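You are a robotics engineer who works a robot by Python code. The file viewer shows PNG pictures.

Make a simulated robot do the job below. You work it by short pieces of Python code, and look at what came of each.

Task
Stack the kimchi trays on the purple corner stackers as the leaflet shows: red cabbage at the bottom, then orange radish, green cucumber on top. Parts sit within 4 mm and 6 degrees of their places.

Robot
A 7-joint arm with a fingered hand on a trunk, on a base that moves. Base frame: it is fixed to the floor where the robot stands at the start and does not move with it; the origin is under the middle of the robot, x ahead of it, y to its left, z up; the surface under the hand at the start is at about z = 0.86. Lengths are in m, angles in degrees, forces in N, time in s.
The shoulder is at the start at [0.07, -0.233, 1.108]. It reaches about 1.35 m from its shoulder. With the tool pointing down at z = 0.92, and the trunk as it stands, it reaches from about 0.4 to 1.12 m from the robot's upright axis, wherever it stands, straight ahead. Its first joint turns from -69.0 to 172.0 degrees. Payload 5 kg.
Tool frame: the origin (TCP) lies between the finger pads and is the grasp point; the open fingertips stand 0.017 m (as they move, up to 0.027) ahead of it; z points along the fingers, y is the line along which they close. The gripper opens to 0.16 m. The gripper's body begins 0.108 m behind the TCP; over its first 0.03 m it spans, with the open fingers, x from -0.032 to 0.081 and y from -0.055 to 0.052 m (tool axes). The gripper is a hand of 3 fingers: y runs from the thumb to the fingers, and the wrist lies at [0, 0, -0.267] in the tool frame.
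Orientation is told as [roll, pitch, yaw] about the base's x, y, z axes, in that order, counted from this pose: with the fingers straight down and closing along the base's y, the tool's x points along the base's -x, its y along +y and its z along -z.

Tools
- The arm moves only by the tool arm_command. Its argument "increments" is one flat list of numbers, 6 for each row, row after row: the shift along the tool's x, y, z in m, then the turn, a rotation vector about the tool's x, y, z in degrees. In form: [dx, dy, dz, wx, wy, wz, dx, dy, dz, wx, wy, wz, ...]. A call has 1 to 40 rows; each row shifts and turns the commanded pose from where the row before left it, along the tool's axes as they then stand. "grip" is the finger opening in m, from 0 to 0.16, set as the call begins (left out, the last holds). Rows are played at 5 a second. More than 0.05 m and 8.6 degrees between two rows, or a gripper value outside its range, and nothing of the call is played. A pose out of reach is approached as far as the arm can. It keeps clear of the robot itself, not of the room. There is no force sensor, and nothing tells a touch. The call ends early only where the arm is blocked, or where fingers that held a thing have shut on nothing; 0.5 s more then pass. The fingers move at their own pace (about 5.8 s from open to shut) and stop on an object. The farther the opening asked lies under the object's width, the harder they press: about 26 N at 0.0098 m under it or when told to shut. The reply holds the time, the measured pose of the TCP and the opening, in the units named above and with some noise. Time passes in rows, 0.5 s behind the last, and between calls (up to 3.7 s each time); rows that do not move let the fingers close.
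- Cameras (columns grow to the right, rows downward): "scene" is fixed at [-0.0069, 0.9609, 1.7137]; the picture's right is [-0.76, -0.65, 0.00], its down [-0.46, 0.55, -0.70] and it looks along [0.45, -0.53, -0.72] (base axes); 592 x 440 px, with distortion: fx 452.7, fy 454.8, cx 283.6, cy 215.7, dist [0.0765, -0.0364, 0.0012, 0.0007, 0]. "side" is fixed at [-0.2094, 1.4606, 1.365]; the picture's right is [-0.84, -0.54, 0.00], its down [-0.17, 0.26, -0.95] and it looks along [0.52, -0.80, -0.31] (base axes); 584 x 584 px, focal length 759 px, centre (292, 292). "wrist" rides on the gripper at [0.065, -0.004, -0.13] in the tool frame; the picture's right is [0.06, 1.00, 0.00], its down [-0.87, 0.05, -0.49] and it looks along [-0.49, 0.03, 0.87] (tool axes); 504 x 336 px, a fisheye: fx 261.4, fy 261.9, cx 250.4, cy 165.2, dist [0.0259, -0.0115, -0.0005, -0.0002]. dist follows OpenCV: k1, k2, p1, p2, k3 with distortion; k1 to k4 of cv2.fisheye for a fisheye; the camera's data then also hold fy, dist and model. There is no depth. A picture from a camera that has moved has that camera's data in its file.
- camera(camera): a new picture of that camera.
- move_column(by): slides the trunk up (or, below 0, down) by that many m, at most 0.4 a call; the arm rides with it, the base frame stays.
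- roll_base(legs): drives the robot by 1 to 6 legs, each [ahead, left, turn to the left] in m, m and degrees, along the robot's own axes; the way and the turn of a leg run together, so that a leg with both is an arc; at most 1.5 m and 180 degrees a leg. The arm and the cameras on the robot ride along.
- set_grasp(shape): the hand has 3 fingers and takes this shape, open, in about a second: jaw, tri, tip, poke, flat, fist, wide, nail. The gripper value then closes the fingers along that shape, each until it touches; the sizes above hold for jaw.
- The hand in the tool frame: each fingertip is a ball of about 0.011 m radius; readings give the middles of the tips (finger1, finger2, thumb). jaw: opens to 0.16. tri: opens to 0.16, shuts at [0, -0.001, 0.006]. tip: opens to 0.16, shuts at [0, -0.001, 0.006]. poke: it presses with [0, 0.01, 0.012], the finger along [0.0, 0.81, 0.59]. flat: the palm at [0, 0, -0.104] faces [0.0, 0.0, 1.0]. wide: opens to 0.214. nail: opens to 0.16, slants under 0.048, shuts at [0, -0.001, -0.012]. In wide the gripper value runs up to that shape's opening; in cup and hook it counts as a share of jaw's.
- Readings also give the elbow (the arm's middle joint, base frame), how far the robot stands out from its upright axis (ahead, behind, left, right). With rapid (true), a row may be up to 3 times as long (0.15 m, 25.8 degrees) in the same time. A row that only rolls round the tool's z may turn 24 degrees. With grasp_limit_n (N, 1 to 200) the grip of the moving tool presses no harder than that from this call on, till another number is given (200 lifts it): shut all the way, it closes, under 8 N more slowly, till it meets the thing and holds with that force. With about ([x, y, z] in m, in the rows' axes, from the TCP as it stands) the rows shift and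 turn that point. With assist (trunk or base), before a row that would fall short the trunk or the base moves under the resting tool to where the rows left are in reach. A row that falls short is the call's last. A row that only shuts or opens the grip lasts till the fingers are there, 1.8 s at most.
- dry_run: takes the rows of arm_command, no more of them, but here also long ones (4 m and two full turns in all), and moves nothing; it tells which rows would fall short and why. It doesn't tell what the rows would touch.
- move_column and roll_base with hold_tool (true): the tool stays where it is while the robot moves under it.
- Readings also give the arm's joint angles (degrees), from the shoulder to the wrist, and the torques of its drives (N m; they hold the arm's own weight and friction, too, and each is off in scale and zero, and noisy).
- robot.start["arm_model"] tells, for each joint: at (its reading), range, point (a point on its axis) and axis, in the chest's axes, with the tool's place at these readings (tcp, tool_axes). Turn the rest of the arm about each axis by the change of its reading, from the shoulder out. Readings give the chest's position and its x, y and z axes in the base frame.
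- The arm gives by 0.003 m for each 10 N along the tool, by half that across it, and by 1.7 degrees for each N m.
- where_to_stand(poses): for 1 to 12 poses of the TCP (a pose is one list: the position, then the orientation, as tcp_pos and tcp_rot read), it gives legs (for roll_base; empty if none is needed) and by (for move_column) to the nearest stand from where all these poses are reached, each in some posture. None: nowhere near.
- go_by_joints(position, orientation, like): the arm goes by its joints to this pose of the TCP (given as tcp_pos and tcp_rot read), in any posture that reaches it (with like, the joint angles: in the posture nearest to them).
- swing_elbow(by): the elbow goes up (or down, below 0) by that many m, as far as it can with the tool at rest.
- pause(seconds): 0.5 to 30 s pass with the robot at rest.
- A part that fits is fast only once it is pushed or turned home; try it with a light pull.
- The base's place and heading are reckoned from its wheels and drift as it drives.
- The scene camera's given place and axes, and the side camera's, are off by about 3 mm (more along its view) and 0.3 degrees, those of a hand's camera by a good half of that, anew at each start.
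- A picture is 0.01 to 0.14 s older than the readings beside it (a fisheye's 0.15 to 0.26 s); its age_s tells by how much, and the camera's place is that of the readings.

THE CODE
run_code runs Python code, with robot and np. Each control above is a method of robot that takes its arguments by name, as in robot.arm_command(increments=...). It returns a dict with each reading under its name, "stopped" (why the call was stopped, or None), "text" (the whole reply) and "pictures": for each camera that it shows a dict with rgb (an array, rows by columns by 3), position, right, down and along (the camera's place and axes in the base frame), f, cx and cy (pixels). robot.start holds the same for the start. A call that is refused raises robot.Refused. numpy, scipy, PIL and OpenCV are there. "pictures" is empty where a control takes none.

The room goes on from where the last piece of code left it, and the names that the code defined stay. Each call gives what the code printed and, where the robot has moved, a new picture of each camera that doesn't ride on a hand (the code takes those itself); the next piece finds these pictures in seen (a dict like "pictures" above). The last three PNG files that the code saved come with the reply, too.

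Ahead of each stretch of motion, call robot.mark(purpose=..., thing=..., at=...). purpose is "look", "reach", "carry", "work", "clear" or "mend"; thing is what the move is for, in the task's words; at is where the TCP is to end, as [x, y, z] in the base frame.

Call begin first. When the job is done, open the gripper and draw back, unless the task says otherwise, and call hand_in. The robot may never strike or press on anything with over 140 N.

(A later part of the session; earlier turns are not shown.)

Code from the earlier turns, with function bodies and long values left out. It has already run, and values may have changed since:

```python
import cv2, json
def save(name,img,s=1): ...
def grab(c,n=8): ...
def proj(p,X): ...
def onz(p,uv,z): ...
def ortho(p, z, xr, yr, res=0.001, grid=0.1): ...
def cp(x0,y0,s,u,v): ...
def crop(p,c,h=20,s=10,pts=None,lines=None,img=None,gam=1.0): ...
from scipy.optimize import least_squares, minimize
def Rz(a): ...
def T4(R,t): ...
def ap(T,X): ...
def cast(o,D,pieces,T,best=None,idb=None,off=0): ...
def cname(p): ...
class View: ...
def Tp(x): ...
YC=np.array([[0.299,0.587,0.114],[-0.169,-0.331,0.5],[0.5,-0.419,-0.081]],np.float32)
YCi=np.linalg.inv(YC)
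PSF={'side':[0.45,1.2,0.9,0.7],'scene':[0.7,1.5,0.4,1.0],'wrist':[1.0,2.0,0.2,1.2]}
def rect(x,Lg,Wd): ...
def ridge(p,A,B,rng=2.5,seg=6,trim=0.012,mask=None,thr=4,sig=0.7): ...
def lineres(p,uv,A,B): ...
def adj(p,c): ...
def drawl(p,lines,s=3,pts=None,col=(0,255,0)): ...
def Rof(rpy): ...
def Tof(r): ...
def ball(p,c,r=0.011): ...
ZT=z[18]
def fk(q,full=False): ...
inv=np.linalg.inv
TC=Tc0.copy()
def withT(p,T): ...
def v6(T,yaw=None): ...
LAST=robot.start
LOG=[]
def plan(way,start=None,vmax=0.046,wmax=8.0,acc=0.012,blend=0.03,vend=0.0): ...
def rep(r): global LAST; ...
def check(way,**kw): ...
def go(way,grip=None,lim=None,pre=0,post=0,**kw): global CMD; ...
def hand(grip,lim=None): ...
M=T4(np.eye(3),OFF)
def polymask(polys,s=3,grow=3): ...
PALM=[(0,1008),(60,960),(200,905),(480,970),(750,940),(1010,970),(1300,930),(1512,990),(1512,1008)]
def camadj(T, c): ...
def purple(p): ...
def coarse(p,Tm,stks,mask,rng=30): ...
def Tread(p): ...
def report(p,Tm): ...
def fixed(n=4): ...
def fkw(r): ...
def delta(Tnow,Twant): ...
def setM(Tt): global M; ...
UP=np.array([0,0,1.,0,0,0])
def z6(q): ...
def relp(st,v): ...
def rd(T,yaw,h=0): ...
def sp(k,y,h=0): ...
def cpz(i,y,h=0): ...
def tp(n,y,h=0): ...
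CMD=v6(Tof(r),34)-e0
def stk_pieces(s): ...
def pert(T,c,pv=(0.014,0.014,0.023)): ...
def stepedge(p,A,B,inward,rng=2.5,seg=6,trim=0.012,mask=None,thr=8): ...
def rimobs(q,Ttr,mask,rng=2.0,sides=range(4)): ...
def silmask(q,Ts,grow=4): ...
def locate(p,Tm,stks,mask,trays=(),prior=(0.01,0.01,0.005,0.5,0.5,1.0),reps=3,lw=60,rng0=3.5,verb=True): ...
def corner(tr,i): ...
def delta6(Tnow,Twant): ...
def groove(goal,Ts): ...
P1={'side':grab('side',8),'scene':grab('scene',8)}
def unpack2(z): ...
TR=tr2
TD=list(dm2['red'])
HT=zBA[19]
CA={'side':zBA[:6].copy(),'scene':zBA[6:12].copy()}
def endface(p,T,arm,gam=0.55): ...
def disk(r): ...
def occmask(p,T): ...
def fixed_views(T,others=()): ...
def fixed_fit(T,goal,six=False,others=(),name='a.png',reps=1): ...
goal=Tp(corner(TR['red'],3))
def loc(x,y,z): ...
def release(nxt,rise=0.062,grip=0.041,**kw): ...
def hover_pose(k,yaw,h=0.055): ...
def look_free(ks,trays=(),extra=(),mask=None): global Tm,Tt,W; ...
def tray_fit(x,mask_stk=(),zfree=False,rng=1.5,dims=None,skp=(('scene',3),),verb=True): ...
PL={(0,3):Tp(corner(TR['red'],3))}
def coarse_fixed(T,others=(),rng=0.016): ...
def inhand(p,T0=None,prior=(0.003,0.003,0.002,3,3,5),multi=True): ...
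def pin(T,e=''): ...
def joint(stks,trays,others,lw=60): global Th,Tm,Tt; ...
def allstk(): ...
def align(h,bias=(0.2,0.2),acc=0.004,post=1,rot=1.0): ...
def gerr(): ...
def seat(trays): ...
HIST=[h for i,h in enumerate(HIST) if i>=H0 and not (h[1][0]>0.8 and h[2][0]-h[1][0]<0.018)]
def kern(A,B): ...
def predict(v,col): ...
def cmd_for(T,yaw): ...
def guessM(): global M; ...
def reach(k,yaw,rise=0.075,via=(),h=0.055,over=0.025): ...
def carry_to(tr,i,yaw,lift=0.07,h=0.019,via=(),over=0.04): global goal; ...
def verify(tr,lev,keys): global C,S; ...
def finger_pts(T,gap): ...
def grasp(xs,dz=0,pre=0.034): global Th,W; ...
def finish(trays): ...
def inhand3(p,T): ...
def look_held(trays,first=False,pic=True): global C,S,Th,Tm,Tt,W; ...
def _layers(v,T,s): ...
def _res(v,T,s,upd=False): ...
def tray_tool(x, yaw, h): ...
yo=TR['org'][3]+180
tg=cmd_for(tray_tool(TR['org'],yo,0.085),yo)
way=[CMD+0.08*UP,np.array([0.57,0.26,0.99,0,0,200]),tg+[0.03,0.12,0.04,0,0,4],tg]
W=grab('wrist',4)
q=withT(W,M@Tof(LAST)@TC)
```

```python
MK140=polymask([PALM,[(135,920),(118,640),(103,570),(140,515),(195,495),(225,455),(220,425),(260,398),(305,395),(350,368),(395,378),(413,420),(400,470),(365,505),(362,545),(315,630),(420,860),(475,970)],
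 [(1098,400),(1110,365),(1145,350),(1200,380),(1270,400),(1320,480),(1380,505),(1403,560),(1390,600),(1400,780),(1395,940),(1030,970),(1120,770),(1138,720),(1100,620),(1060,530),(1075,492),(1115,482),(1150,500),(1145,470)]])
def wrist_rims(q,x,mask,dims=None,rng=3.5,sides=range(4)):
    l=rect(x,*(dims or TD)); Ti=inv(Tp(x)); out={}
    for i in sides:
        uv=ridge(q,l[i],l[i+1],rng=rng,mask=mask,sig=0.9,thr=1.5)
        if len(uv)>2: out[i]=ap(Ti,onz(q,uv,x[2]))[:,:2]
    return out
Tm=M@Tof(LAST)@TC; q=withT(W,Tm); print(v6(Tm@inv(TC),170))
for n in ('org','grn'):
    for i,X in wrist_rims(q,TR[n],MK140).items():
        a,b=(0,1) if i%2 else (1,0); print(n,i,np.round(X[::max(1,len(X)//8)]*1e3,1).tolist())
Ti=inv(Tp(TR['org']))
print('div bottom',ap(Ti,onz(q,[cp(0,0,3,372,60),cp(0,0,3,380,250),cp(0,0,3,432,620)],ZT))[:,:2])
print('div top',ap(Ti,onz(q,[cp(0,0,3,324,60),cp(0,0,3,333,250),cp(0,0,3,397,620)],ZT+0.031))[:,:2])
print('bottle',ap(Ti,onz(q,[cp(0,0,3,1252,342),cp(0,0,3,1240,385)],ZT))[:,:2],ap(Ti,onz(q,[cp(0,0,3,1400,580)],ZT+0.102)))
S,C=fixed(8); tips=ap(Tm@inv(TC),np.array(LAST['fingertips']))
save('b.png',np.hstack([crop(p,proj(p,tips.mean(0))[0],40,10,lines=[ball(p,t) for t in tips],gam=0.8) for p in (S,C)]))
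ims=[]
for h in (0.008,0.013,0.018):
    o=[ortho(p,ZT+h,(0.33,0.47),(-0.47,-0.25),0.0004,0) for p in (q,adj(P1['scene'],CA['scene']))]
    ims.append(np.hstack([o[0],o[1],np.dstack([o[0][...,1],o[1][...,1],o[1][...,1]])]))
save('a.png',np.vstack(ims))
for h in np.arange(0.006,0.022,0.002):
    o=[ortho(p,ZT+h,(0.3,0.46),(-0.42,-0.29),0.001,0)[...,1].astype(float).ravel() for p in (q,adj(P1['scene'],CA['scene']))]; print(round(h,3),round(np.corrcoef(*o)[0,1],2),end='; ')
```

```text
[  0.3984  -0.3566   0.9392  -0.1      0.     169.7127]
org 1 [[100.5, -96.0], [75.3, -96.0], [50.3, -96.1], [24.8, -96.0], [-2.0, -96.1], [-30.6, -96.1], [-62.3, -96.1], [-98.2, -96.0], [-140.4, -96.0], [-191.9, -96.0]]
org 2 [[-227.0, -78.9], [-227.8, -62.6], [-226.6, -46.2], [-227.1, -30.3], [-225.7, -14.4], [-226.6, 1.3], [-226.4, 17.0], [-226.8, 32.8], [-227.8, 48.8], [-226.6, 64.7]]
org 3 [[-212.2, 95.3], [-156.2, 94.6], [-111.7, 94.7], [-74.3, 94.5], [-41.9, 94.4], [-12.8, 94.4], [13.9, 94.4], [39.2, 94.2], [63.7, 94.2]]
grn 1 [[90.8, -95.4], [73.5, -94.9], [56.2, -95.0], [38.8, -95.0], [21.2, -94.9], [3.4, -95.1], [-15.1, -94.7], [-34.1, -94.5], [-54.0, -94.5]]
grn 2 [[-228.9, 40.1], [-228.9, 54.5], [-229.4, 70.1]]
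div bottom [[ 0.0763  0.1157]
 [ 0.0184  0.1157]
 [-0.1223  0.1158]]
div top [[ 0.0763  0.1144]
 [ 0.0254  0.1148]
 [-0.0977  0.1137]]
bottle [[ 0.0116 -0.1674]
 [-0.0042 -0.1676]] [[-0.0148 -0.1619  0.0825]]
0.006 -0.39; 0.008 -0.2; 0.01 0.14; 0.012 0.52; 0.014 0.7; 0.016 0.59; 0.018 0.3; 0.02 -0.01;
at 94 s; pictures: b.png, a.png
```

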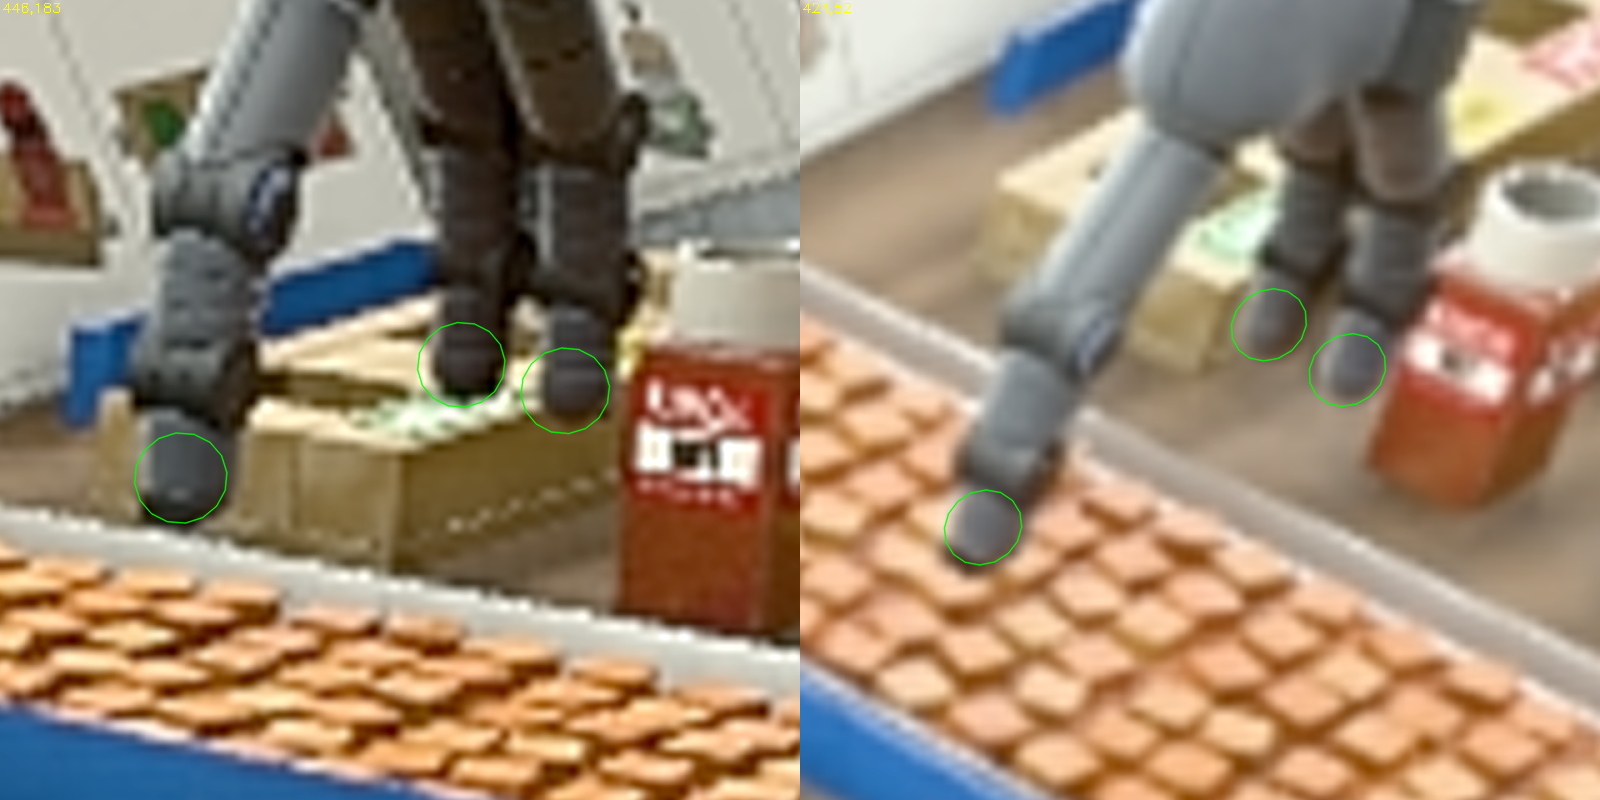

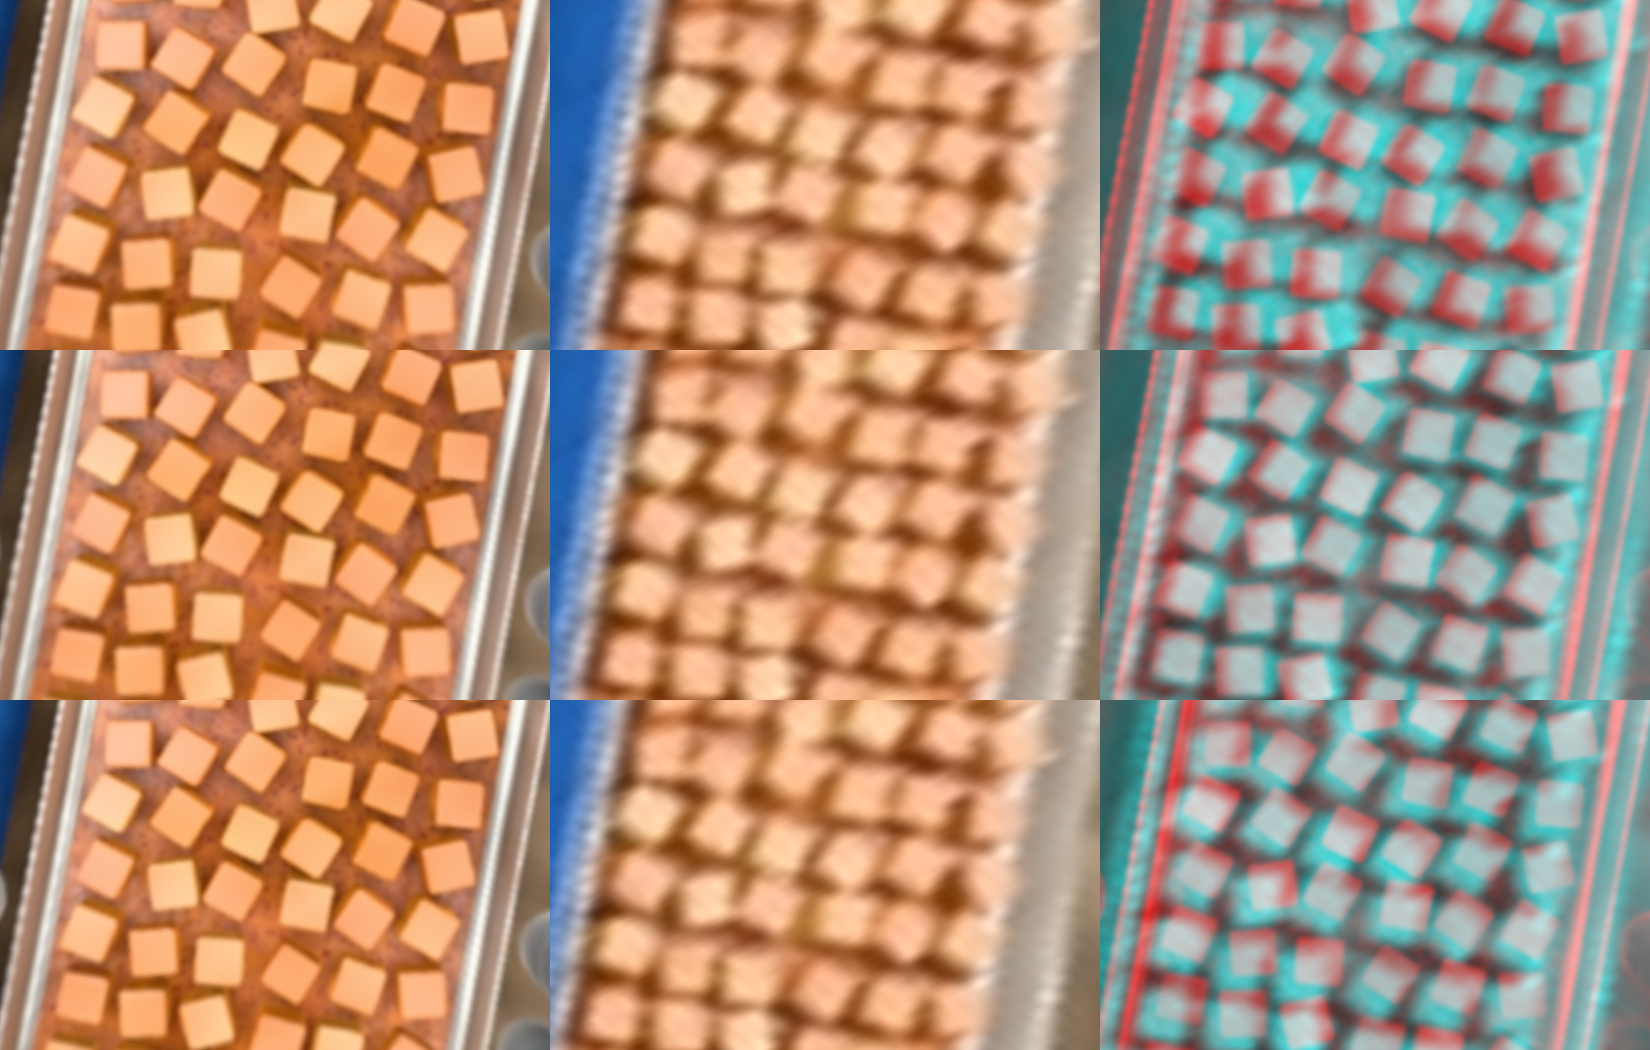

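```python
def locate_tray(x,mask,Tm,use=((1,3),),more=(),rng=3.5):
    """camera pose against the long rims of a tray (plus other given rims), with priors from the readings"""
    T0=Tm
    for k in range(2):
        q=withT(W,Tm); ob=[]
        for xx,sd,w in [(x,use[0],1.0)]+list(more):
            l=rect(xx,*TD)
            for i in sd: ob.append((i,ridge(q,l[i],l[i+1],rng=rng if k==0 else 1.3,mask=mask,sig=0.9,thr=1.5),l[i],l[i+1],w))
        def f(c):
            qn=withT(W,camadj(T0,c)); return np.r_[np.concatenate([lineres(qn,uv,A,B)*w for i,uv,A,B,w in ob])/0.3,c/[0.002,0.005,0.005,0.15,0.15,0.4]]
        c=least_squares(f,np.zeros(6),loss='soft_l1',x_scale=[1e-3]*3+[.3]*3).x; Tm=camadj(T0,c)
    print('rims',[(i,len(uv),round(float(np.median(lineres(withT(W,Tm),uv,A,B))),2)) for i,uv,A,B,w in ob if len(uv)])
    return Tm
xo=TR['org'].copy(); xo[:3]=ap(Tp(xo),[0,-0.001,0])[0]
Tm=locate_tray(xo,MK140,Tm,more=[(TR['grn'],(2,),1.0)]); Tt=Tm@inv(TC); setM(Tt)
def tipsin(x): 
    X=ap(inv(Tp(x))@Tt,np.array(LAST['fingertips'])); X[:,2]+=HT; print('tips in tray frame (z over its bottom) mm',np.round(X*1e3,1).tolist()); return X
tipsin(xo)
r=robot.set_grasp(shape='wide'); rep(r); X=tipsin(xo)
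W=grab('wrist',4); S,C=fixed(); tips=ap(Tt,np.array(LAST['fingertips'])); save('c.png',drawl(withT(W,Tm),[rect(xo,*TD)]+[ball(withT(W,Tm),t) for t in tips],3))
save('b.png',np.hstack([crop(p,proj(p,tips.mean(0))[0],40,10,lines=[ball(p,t) for t in tips],gam=0.8) for p in (S,C)]))
```

```text
rims [(1, 47, 0.0), (3, 45, -0.01), (2, 3, 0.06)]
map - tcp reading [  6.6  -17.73  -9.24   0.     0.07  -0.23]
tips in tray frame (z over its bottom) mm [[14.9, -78.8, 86.3], [-15.4, -78.1, 84.1], [-0.7, 84.2, 87.0]]
t 95.4 stop None tcp [  0.3917  -0.339    0.9499  -0.1      0.     170.    ] err mm/deg [-1.58  0.97  1.48 -0.1   0.    0.08] gap 0.212
  q [94.8, 109.0, -111.8, 110.2, -74.1, -7.8, -156.7] tq [3.15, -4.83, 17.76, 0.92, -0.09, 0.03, -0.38] elbow [-0.0107, -0.4148, 1.4359] trunk [-0.851, 0.089]
  tips [[0.0152, 0.1178, -0.0113], [-0.015, 0.1167, -0.0107], [0.0, -0.1163, -0.0141]]
tips in tray frame (z over its bottom) mm [[15.0, -115.6, 103.0], [-15.2, -114.7, 102.4], [-1.7, 118.4, 106.2]]
at 95 s; pictures: scene, side, c.png, b.png
```

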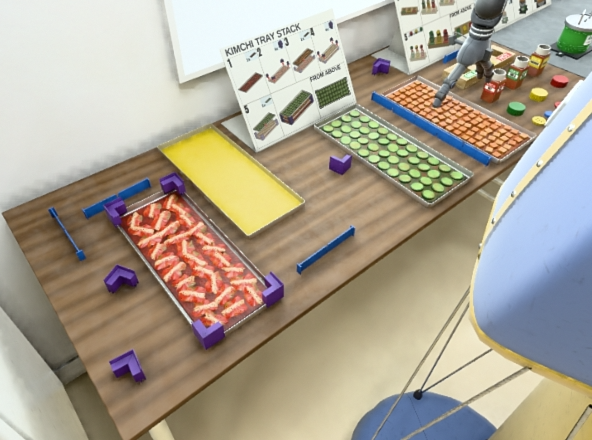

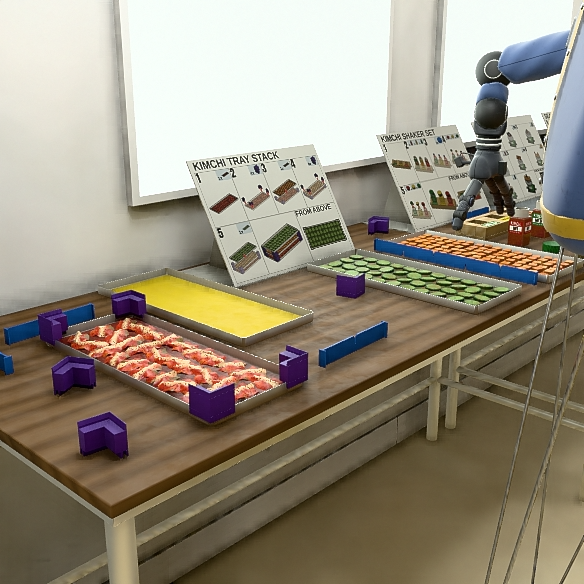

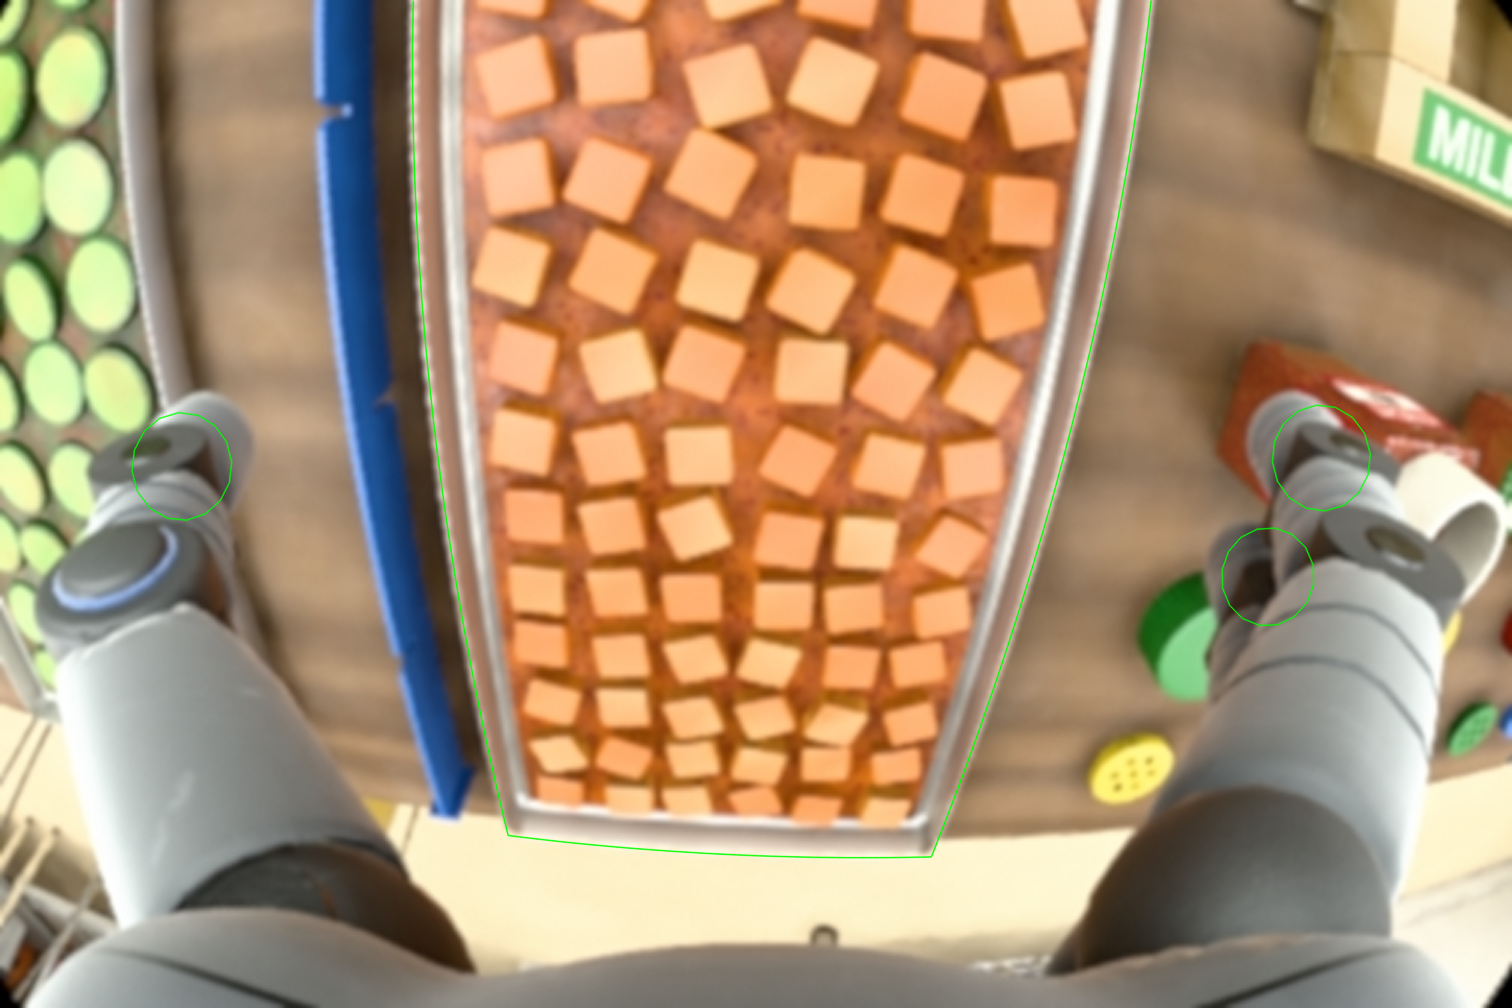

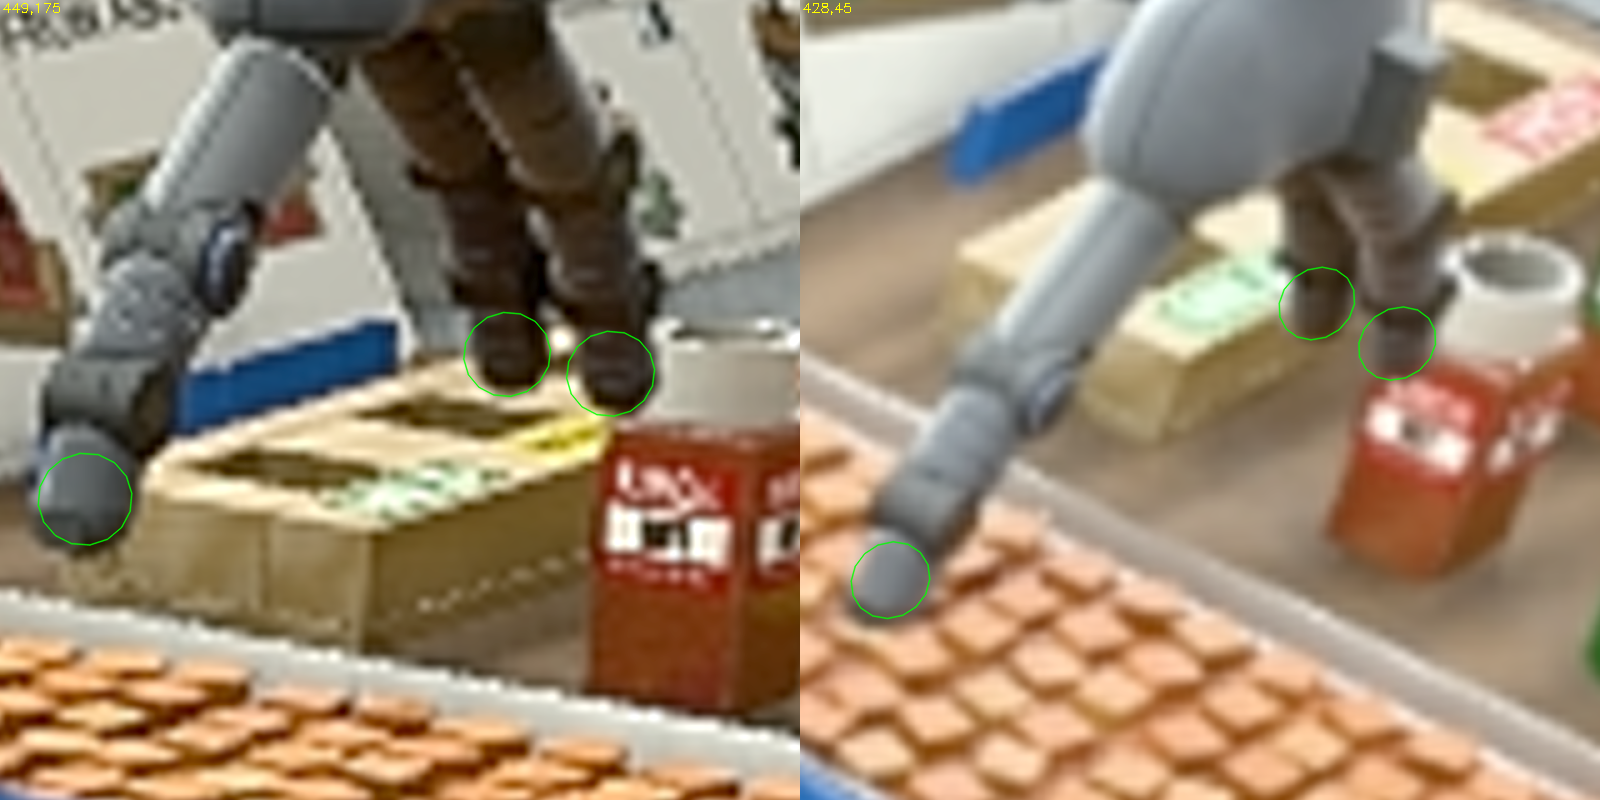

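```python
def tl(x,y,z,tr=None): return np.r_[Rz((xo if tr is None else tr)[3])@np.array([x,y,z])*1e-3,0,0,0]
print('bottle',ap(inv(Tp(xo)),onz(withT(W,Tm),[cp(0,0,3,1220,455),cp(0,0,3,1252,342)],ZT)))
r=go([CMD+tl(0.5,-13,-45),CMD+tl(0.5,-13,-67)],grip=0.204,lim=200,acc=0.008,post=1,blend=0.015)
MKW=polymask([PALM,[(125,925),(55,690),(35,600),(85,530),(88,465),(110,435),(200,385),(270,385),(300,440),(270,520),(265,620),(405,860),(475,970)],
 [(1200,440),(1225,385),(1300,375),(1400,460),(1470,580),(1445,650),(1440,740),(1395,940),(1030,970),(1160,780),(1180,660),(1160,560),(1190,505),(1240,505)]])
def look_tray(x,use=((1,3),),more=(),pic=True):
    global W,Tm,Tt
    W=grab('wrist',4); Tm=locate_tray(x,MKW,M@Tof(LAST)@TC,use,more); Tt=Tm@inv(TC); setM(Tt); X=tipsin(x); q=withT(W,Tm)
    if pic: save('c.png',drawl(q,[rect(x,*TD)]+[ball(q,t) for t in ap(Tt,np.array(LAST['fingertips']))],3))
    return X
X=look_tray(xo)
S,C=fixed(); tips=ap(Tt,np.array(LAST['fingertips']))
save('b.png',np.hstack([crop(p,proj(p,tips.mean(0))[0],40,10,lines=[ball(p,t) for t in tips],gam=0.8) for p in (S,C)]))
```

```text
bottle [[-0.0315 -0.1688 -0.0195]
 [ 0.0115 -0.1675 -0.0195]]
7 rows t 97.0 stop None tcp [  0.3917  -0.3505   0.8818  -0.1      0.     170.    ] err mm/deg [ 0.32  2.34  0.38 -0.1   0.    0.08] gap 0.2048
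  q [88.6, 105.6, -117.1, 105.9, -62.2, -7.5, -158.8] tq [4.37, 0.17, 15.37, 1.69, -0.2, -0.07, -0.33] elbow [0.0202, -0.4147, 1.4472] trunk [-0.851, 0.089]
  tips [[0.0154, 0.1129, -0.0076], [-0.0146, 0.1137, -0.0081], [0.0006, -0.1147, -0.0107]]
rims [(1, 55, -0.0), (3, 33, 0.01)]
map - tcp reading [  6.48 -18.29  -8.7    0.     0.02  -0.17]
tips in tray frame (z over its bottom) mm [[17.4, -122.5, 31.8], [-12.6, -123.5, 32.3], [0.9, 105.0, 35.3]]
at 97 s; pictures: scene, side, c.png, b.png
```

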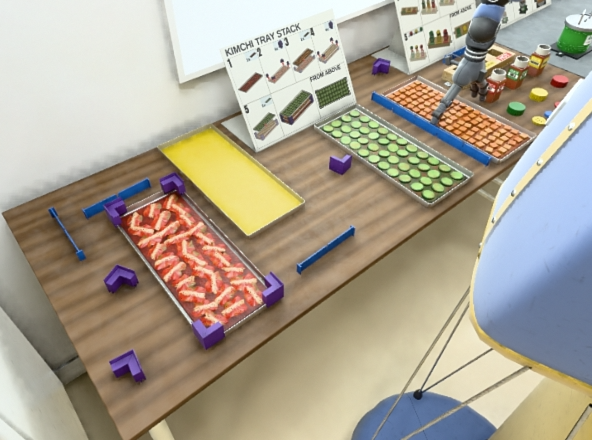

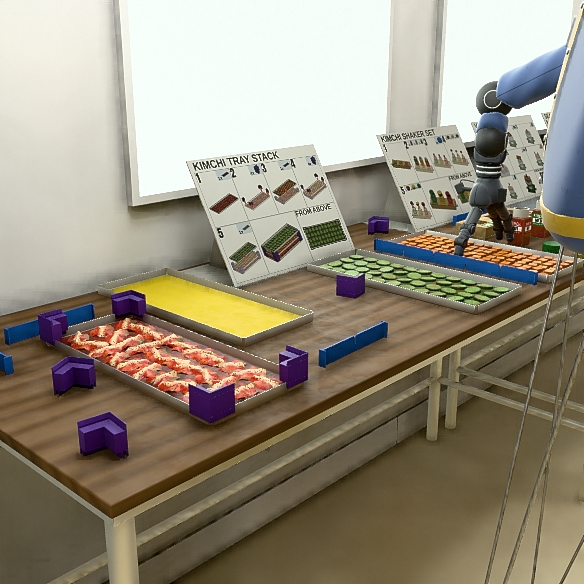

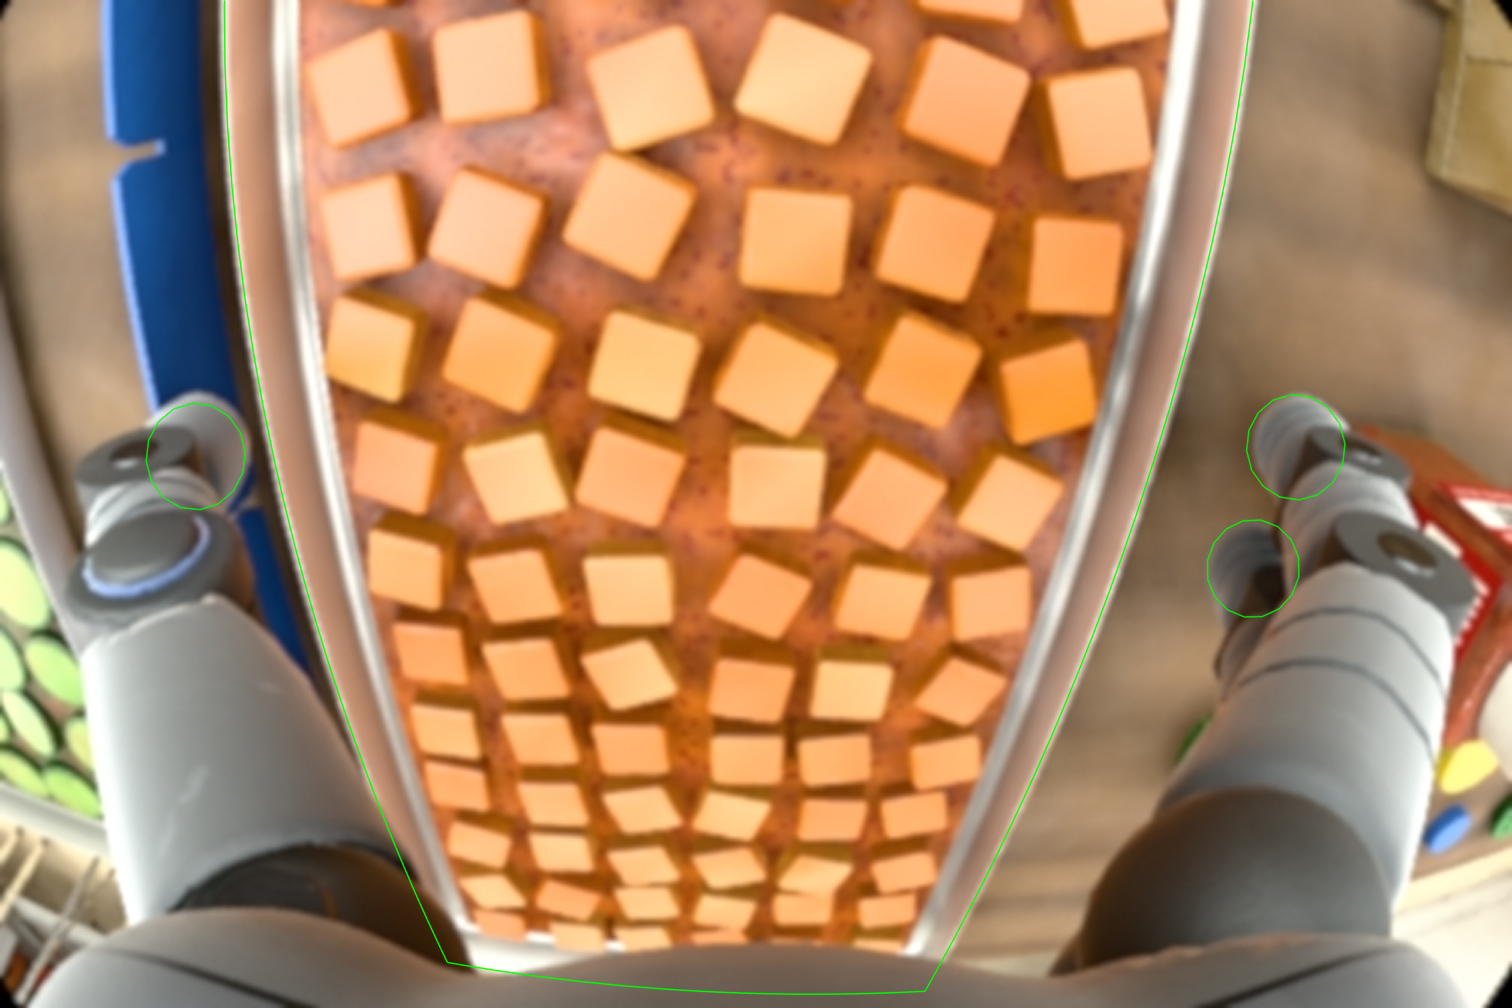

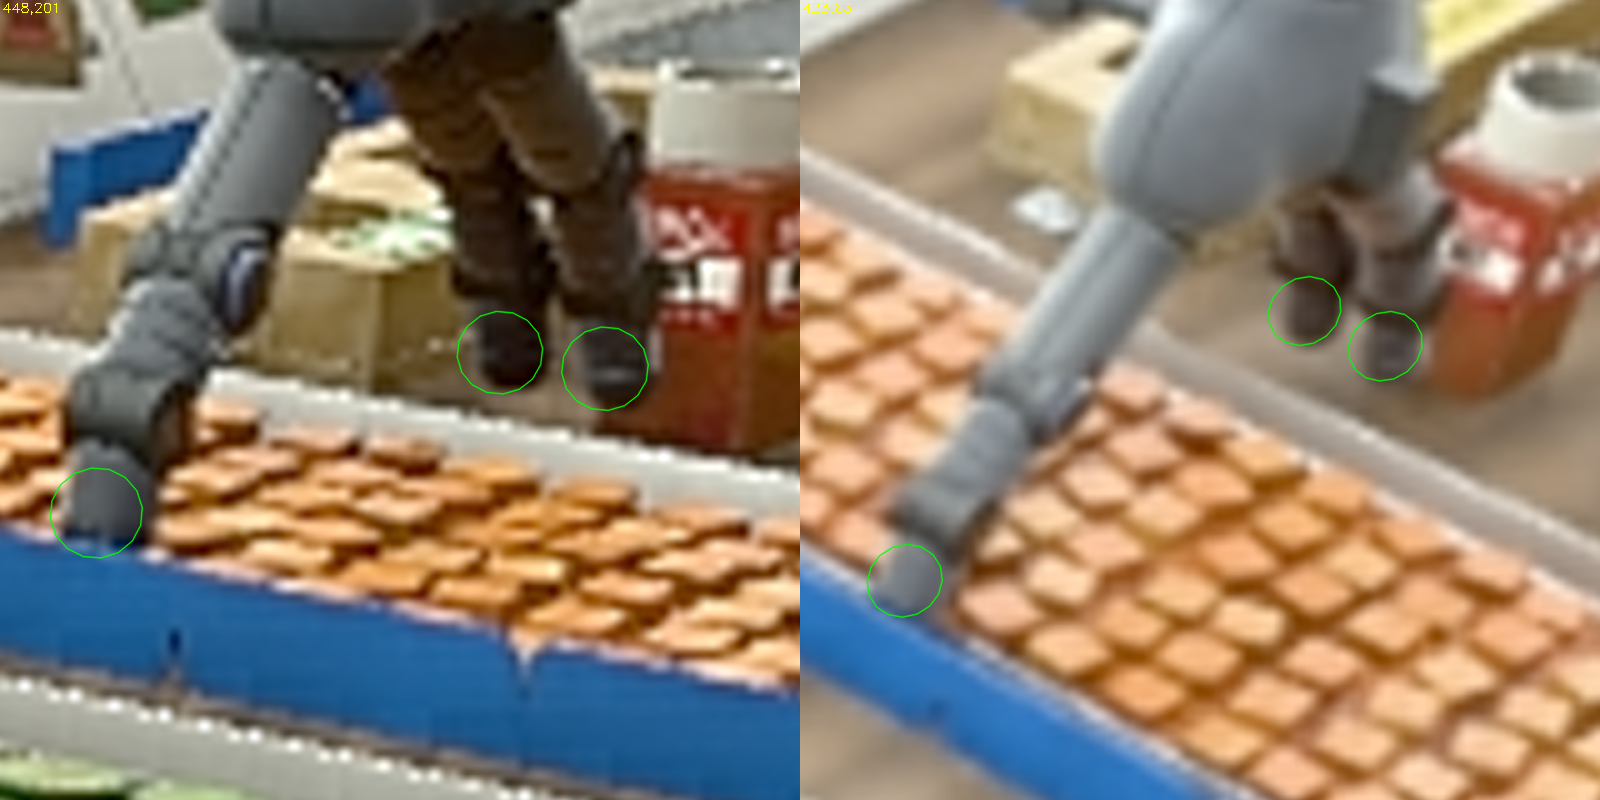

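```python
robot.mark(purpose='work',thing='orange radish tray',at=(CMD+tl(-1,-9,-11.5))[:3].tolist())
Wo0=withT(W,Tm)
r=go([CMD+tl(-1,-1.8,-6),CMD+tl(-1,-6,-8),CMD+tl(-1,-9.5,-11.5)],acc=0.002,vmax=0.003,blend=0.002,post=1)
W=grab('wrist',4); Tm=M@Tof(LAST)@TC; Tt=Tm@inv(TC); q=withT(W,Tm); tipsin(xo)
save('c.png',drawl(q,[rect(xo,*TD)]+[ball(q,t) for t in ap(Tt,np.array(LAST['fingertips']))],3))
S,C=fixed(); tips=ap(Tt,np.array(LAST['fingertips']))
save('b.png',np.hstack([crop(p,proj(p,tips.mean(0))[0],100,4,lines=[rect(TR['org'],*TD)],gam=0.8) for p in (S,C)]))
```

```text
8 rows t 99.0 stop None tcp [  0.389   -0.3591   0.8725  -1.1      0.1    170.1   ] err mm/deg [ 0.35  2.9   2.58 -1.1   0.1   0.18] gap 0.2057
  q [89.5, 105.9, -118.9, 104.2, -60.7, -6.2, -160.6] tq [0.86, 4.78, 14.22, -3.55, -0.93, -1.99, -0.4] elbow [0.0166, -0.4185, 1.4468] trunk [-0.851, 0.089]
  tips [[0.0154, 0.1129, -0.0076], [-0.0146, 0.1137, -0.0081], [-0.0004, -0.1173, -0.0127]]
tips in tray frame (z over its bottom) mm [[15.8, -131.6, 20.6], [-14.2, -132.6, 21.0], [-0.8, 98.4, 30.1]]
at 99 s; pictures: scene, side, c.png, b.png
```

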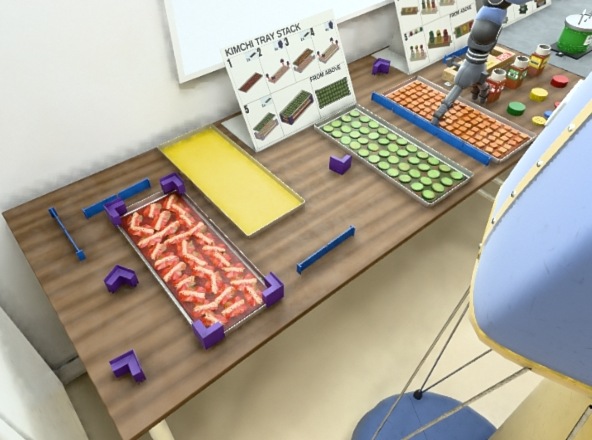

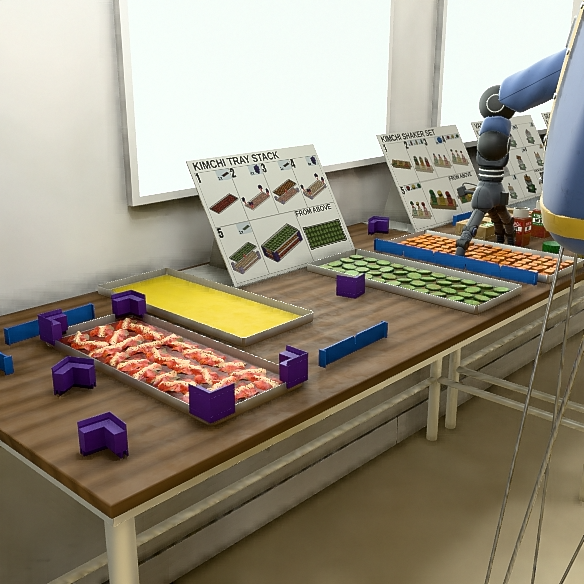

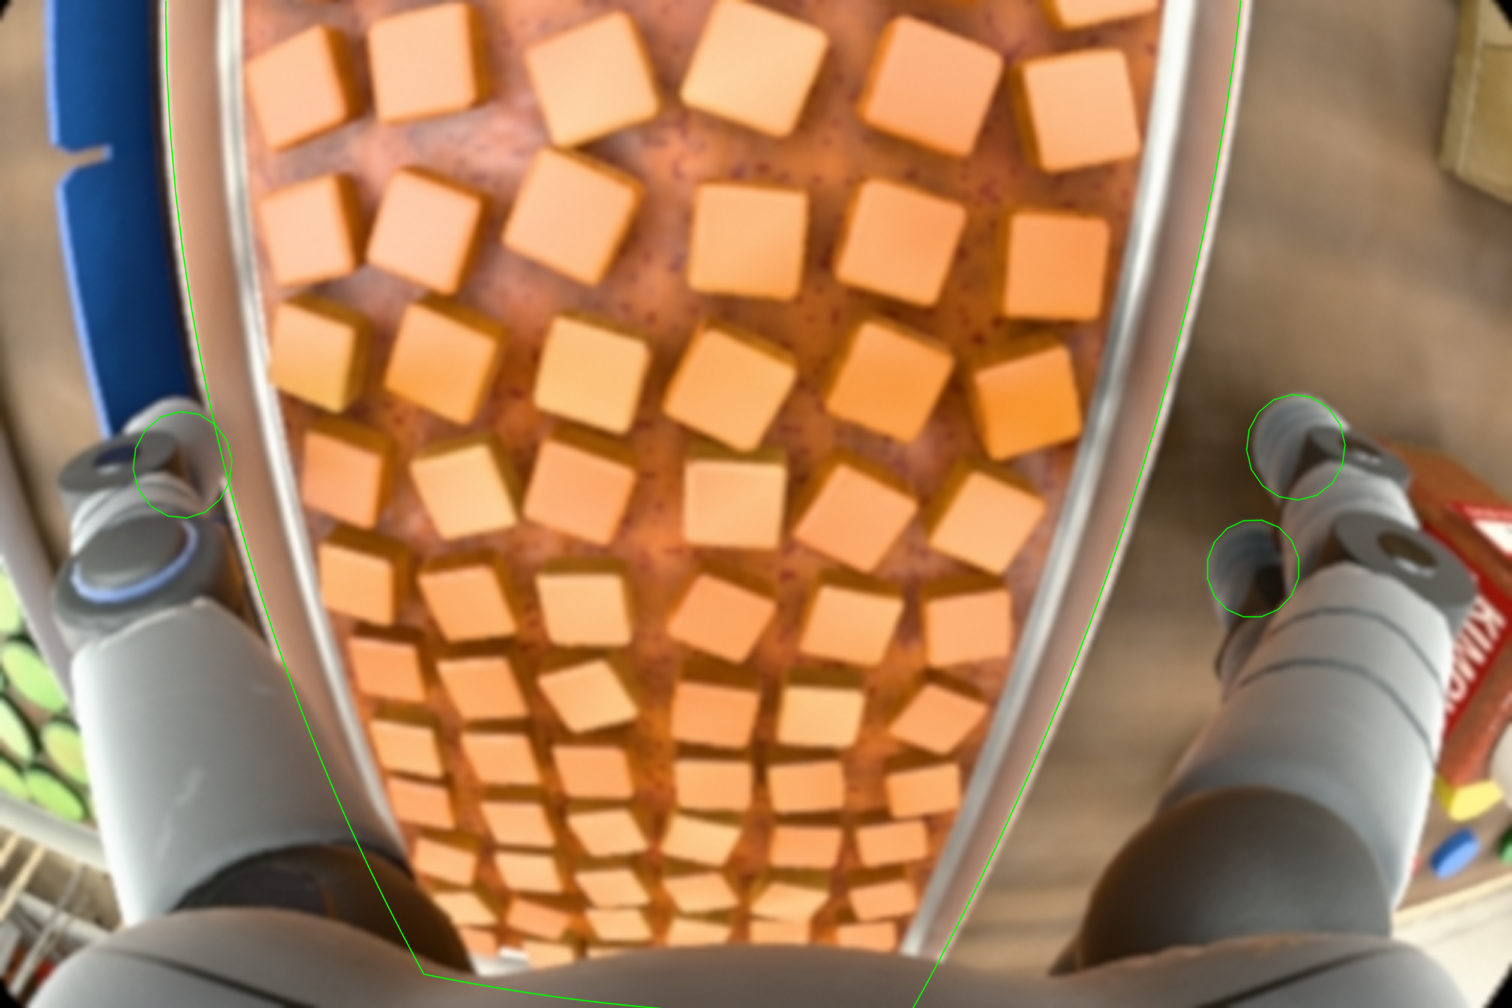

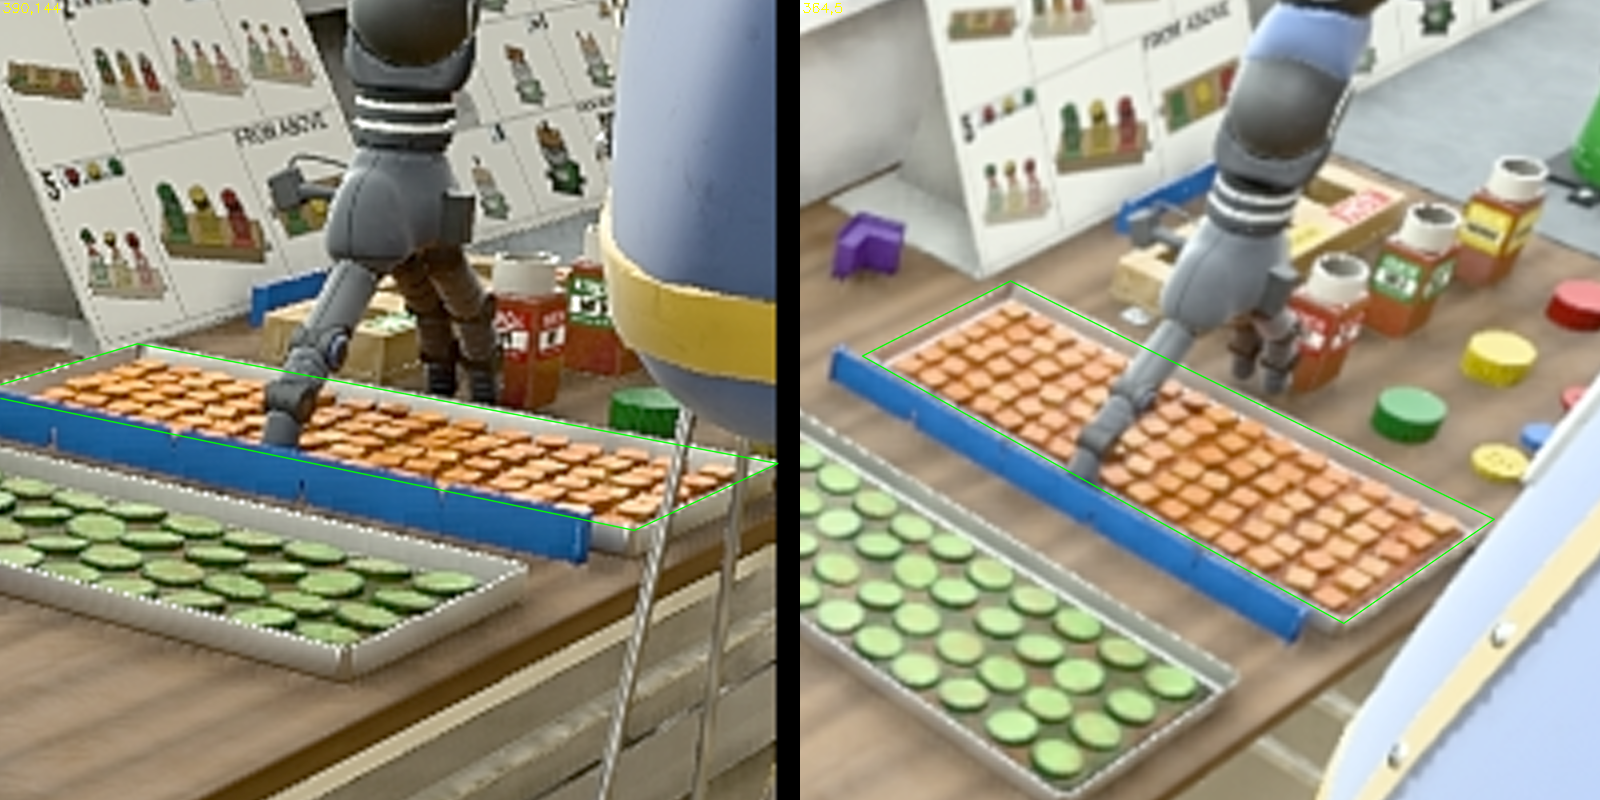

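```python
def force(ra,rb,pt):
    A=np.array(rb['chest axes']).T; T,ps,ax=fk(rb['joint angles'],True); P_=ap(T,pt)[0]
    J=np.cross(ax,P_-ps); w=1/np.array([1.5,1.5,0.8,0.8,0.15,0.15,0.1])
    F=np.linalg.lstsq(J*w[:,None],-(np.array(rb['joint torques'])-ra['joint torques'])*w,rcond=None)[0]; return A@F
print('force on the thumb in tray axes',Rz(xo[3]).T@force(LOG[-2][1],LOG[-1][1],LAST['fingertips'][2]))
ref=LOG[-2][1]
X=look_tray(xo); HIST.pop()
save('a.png',crop(withT(W,Tm),(60,150),50,9,lines=[ball(withT(W,Tm),ap(Tt,LAST['fingertips'][2])[0])]))
```

```text
force on the thumb in tray axes [-0.3197  7.53    1.3706]
rims [(1, 54, -0.01), (3, 20, -0.0)]
map - tcp reading [  6.38 -18.05  -9.94   0.     0.07  -0.28]
tips in tray frame (z over its bottom) mm [[16.2, -131.4, 19.4], [-13.8, -132.4, 19.8], [-1.3, 98.6, 28.8]]
at 99 s; pictures: c.png, a.png
```

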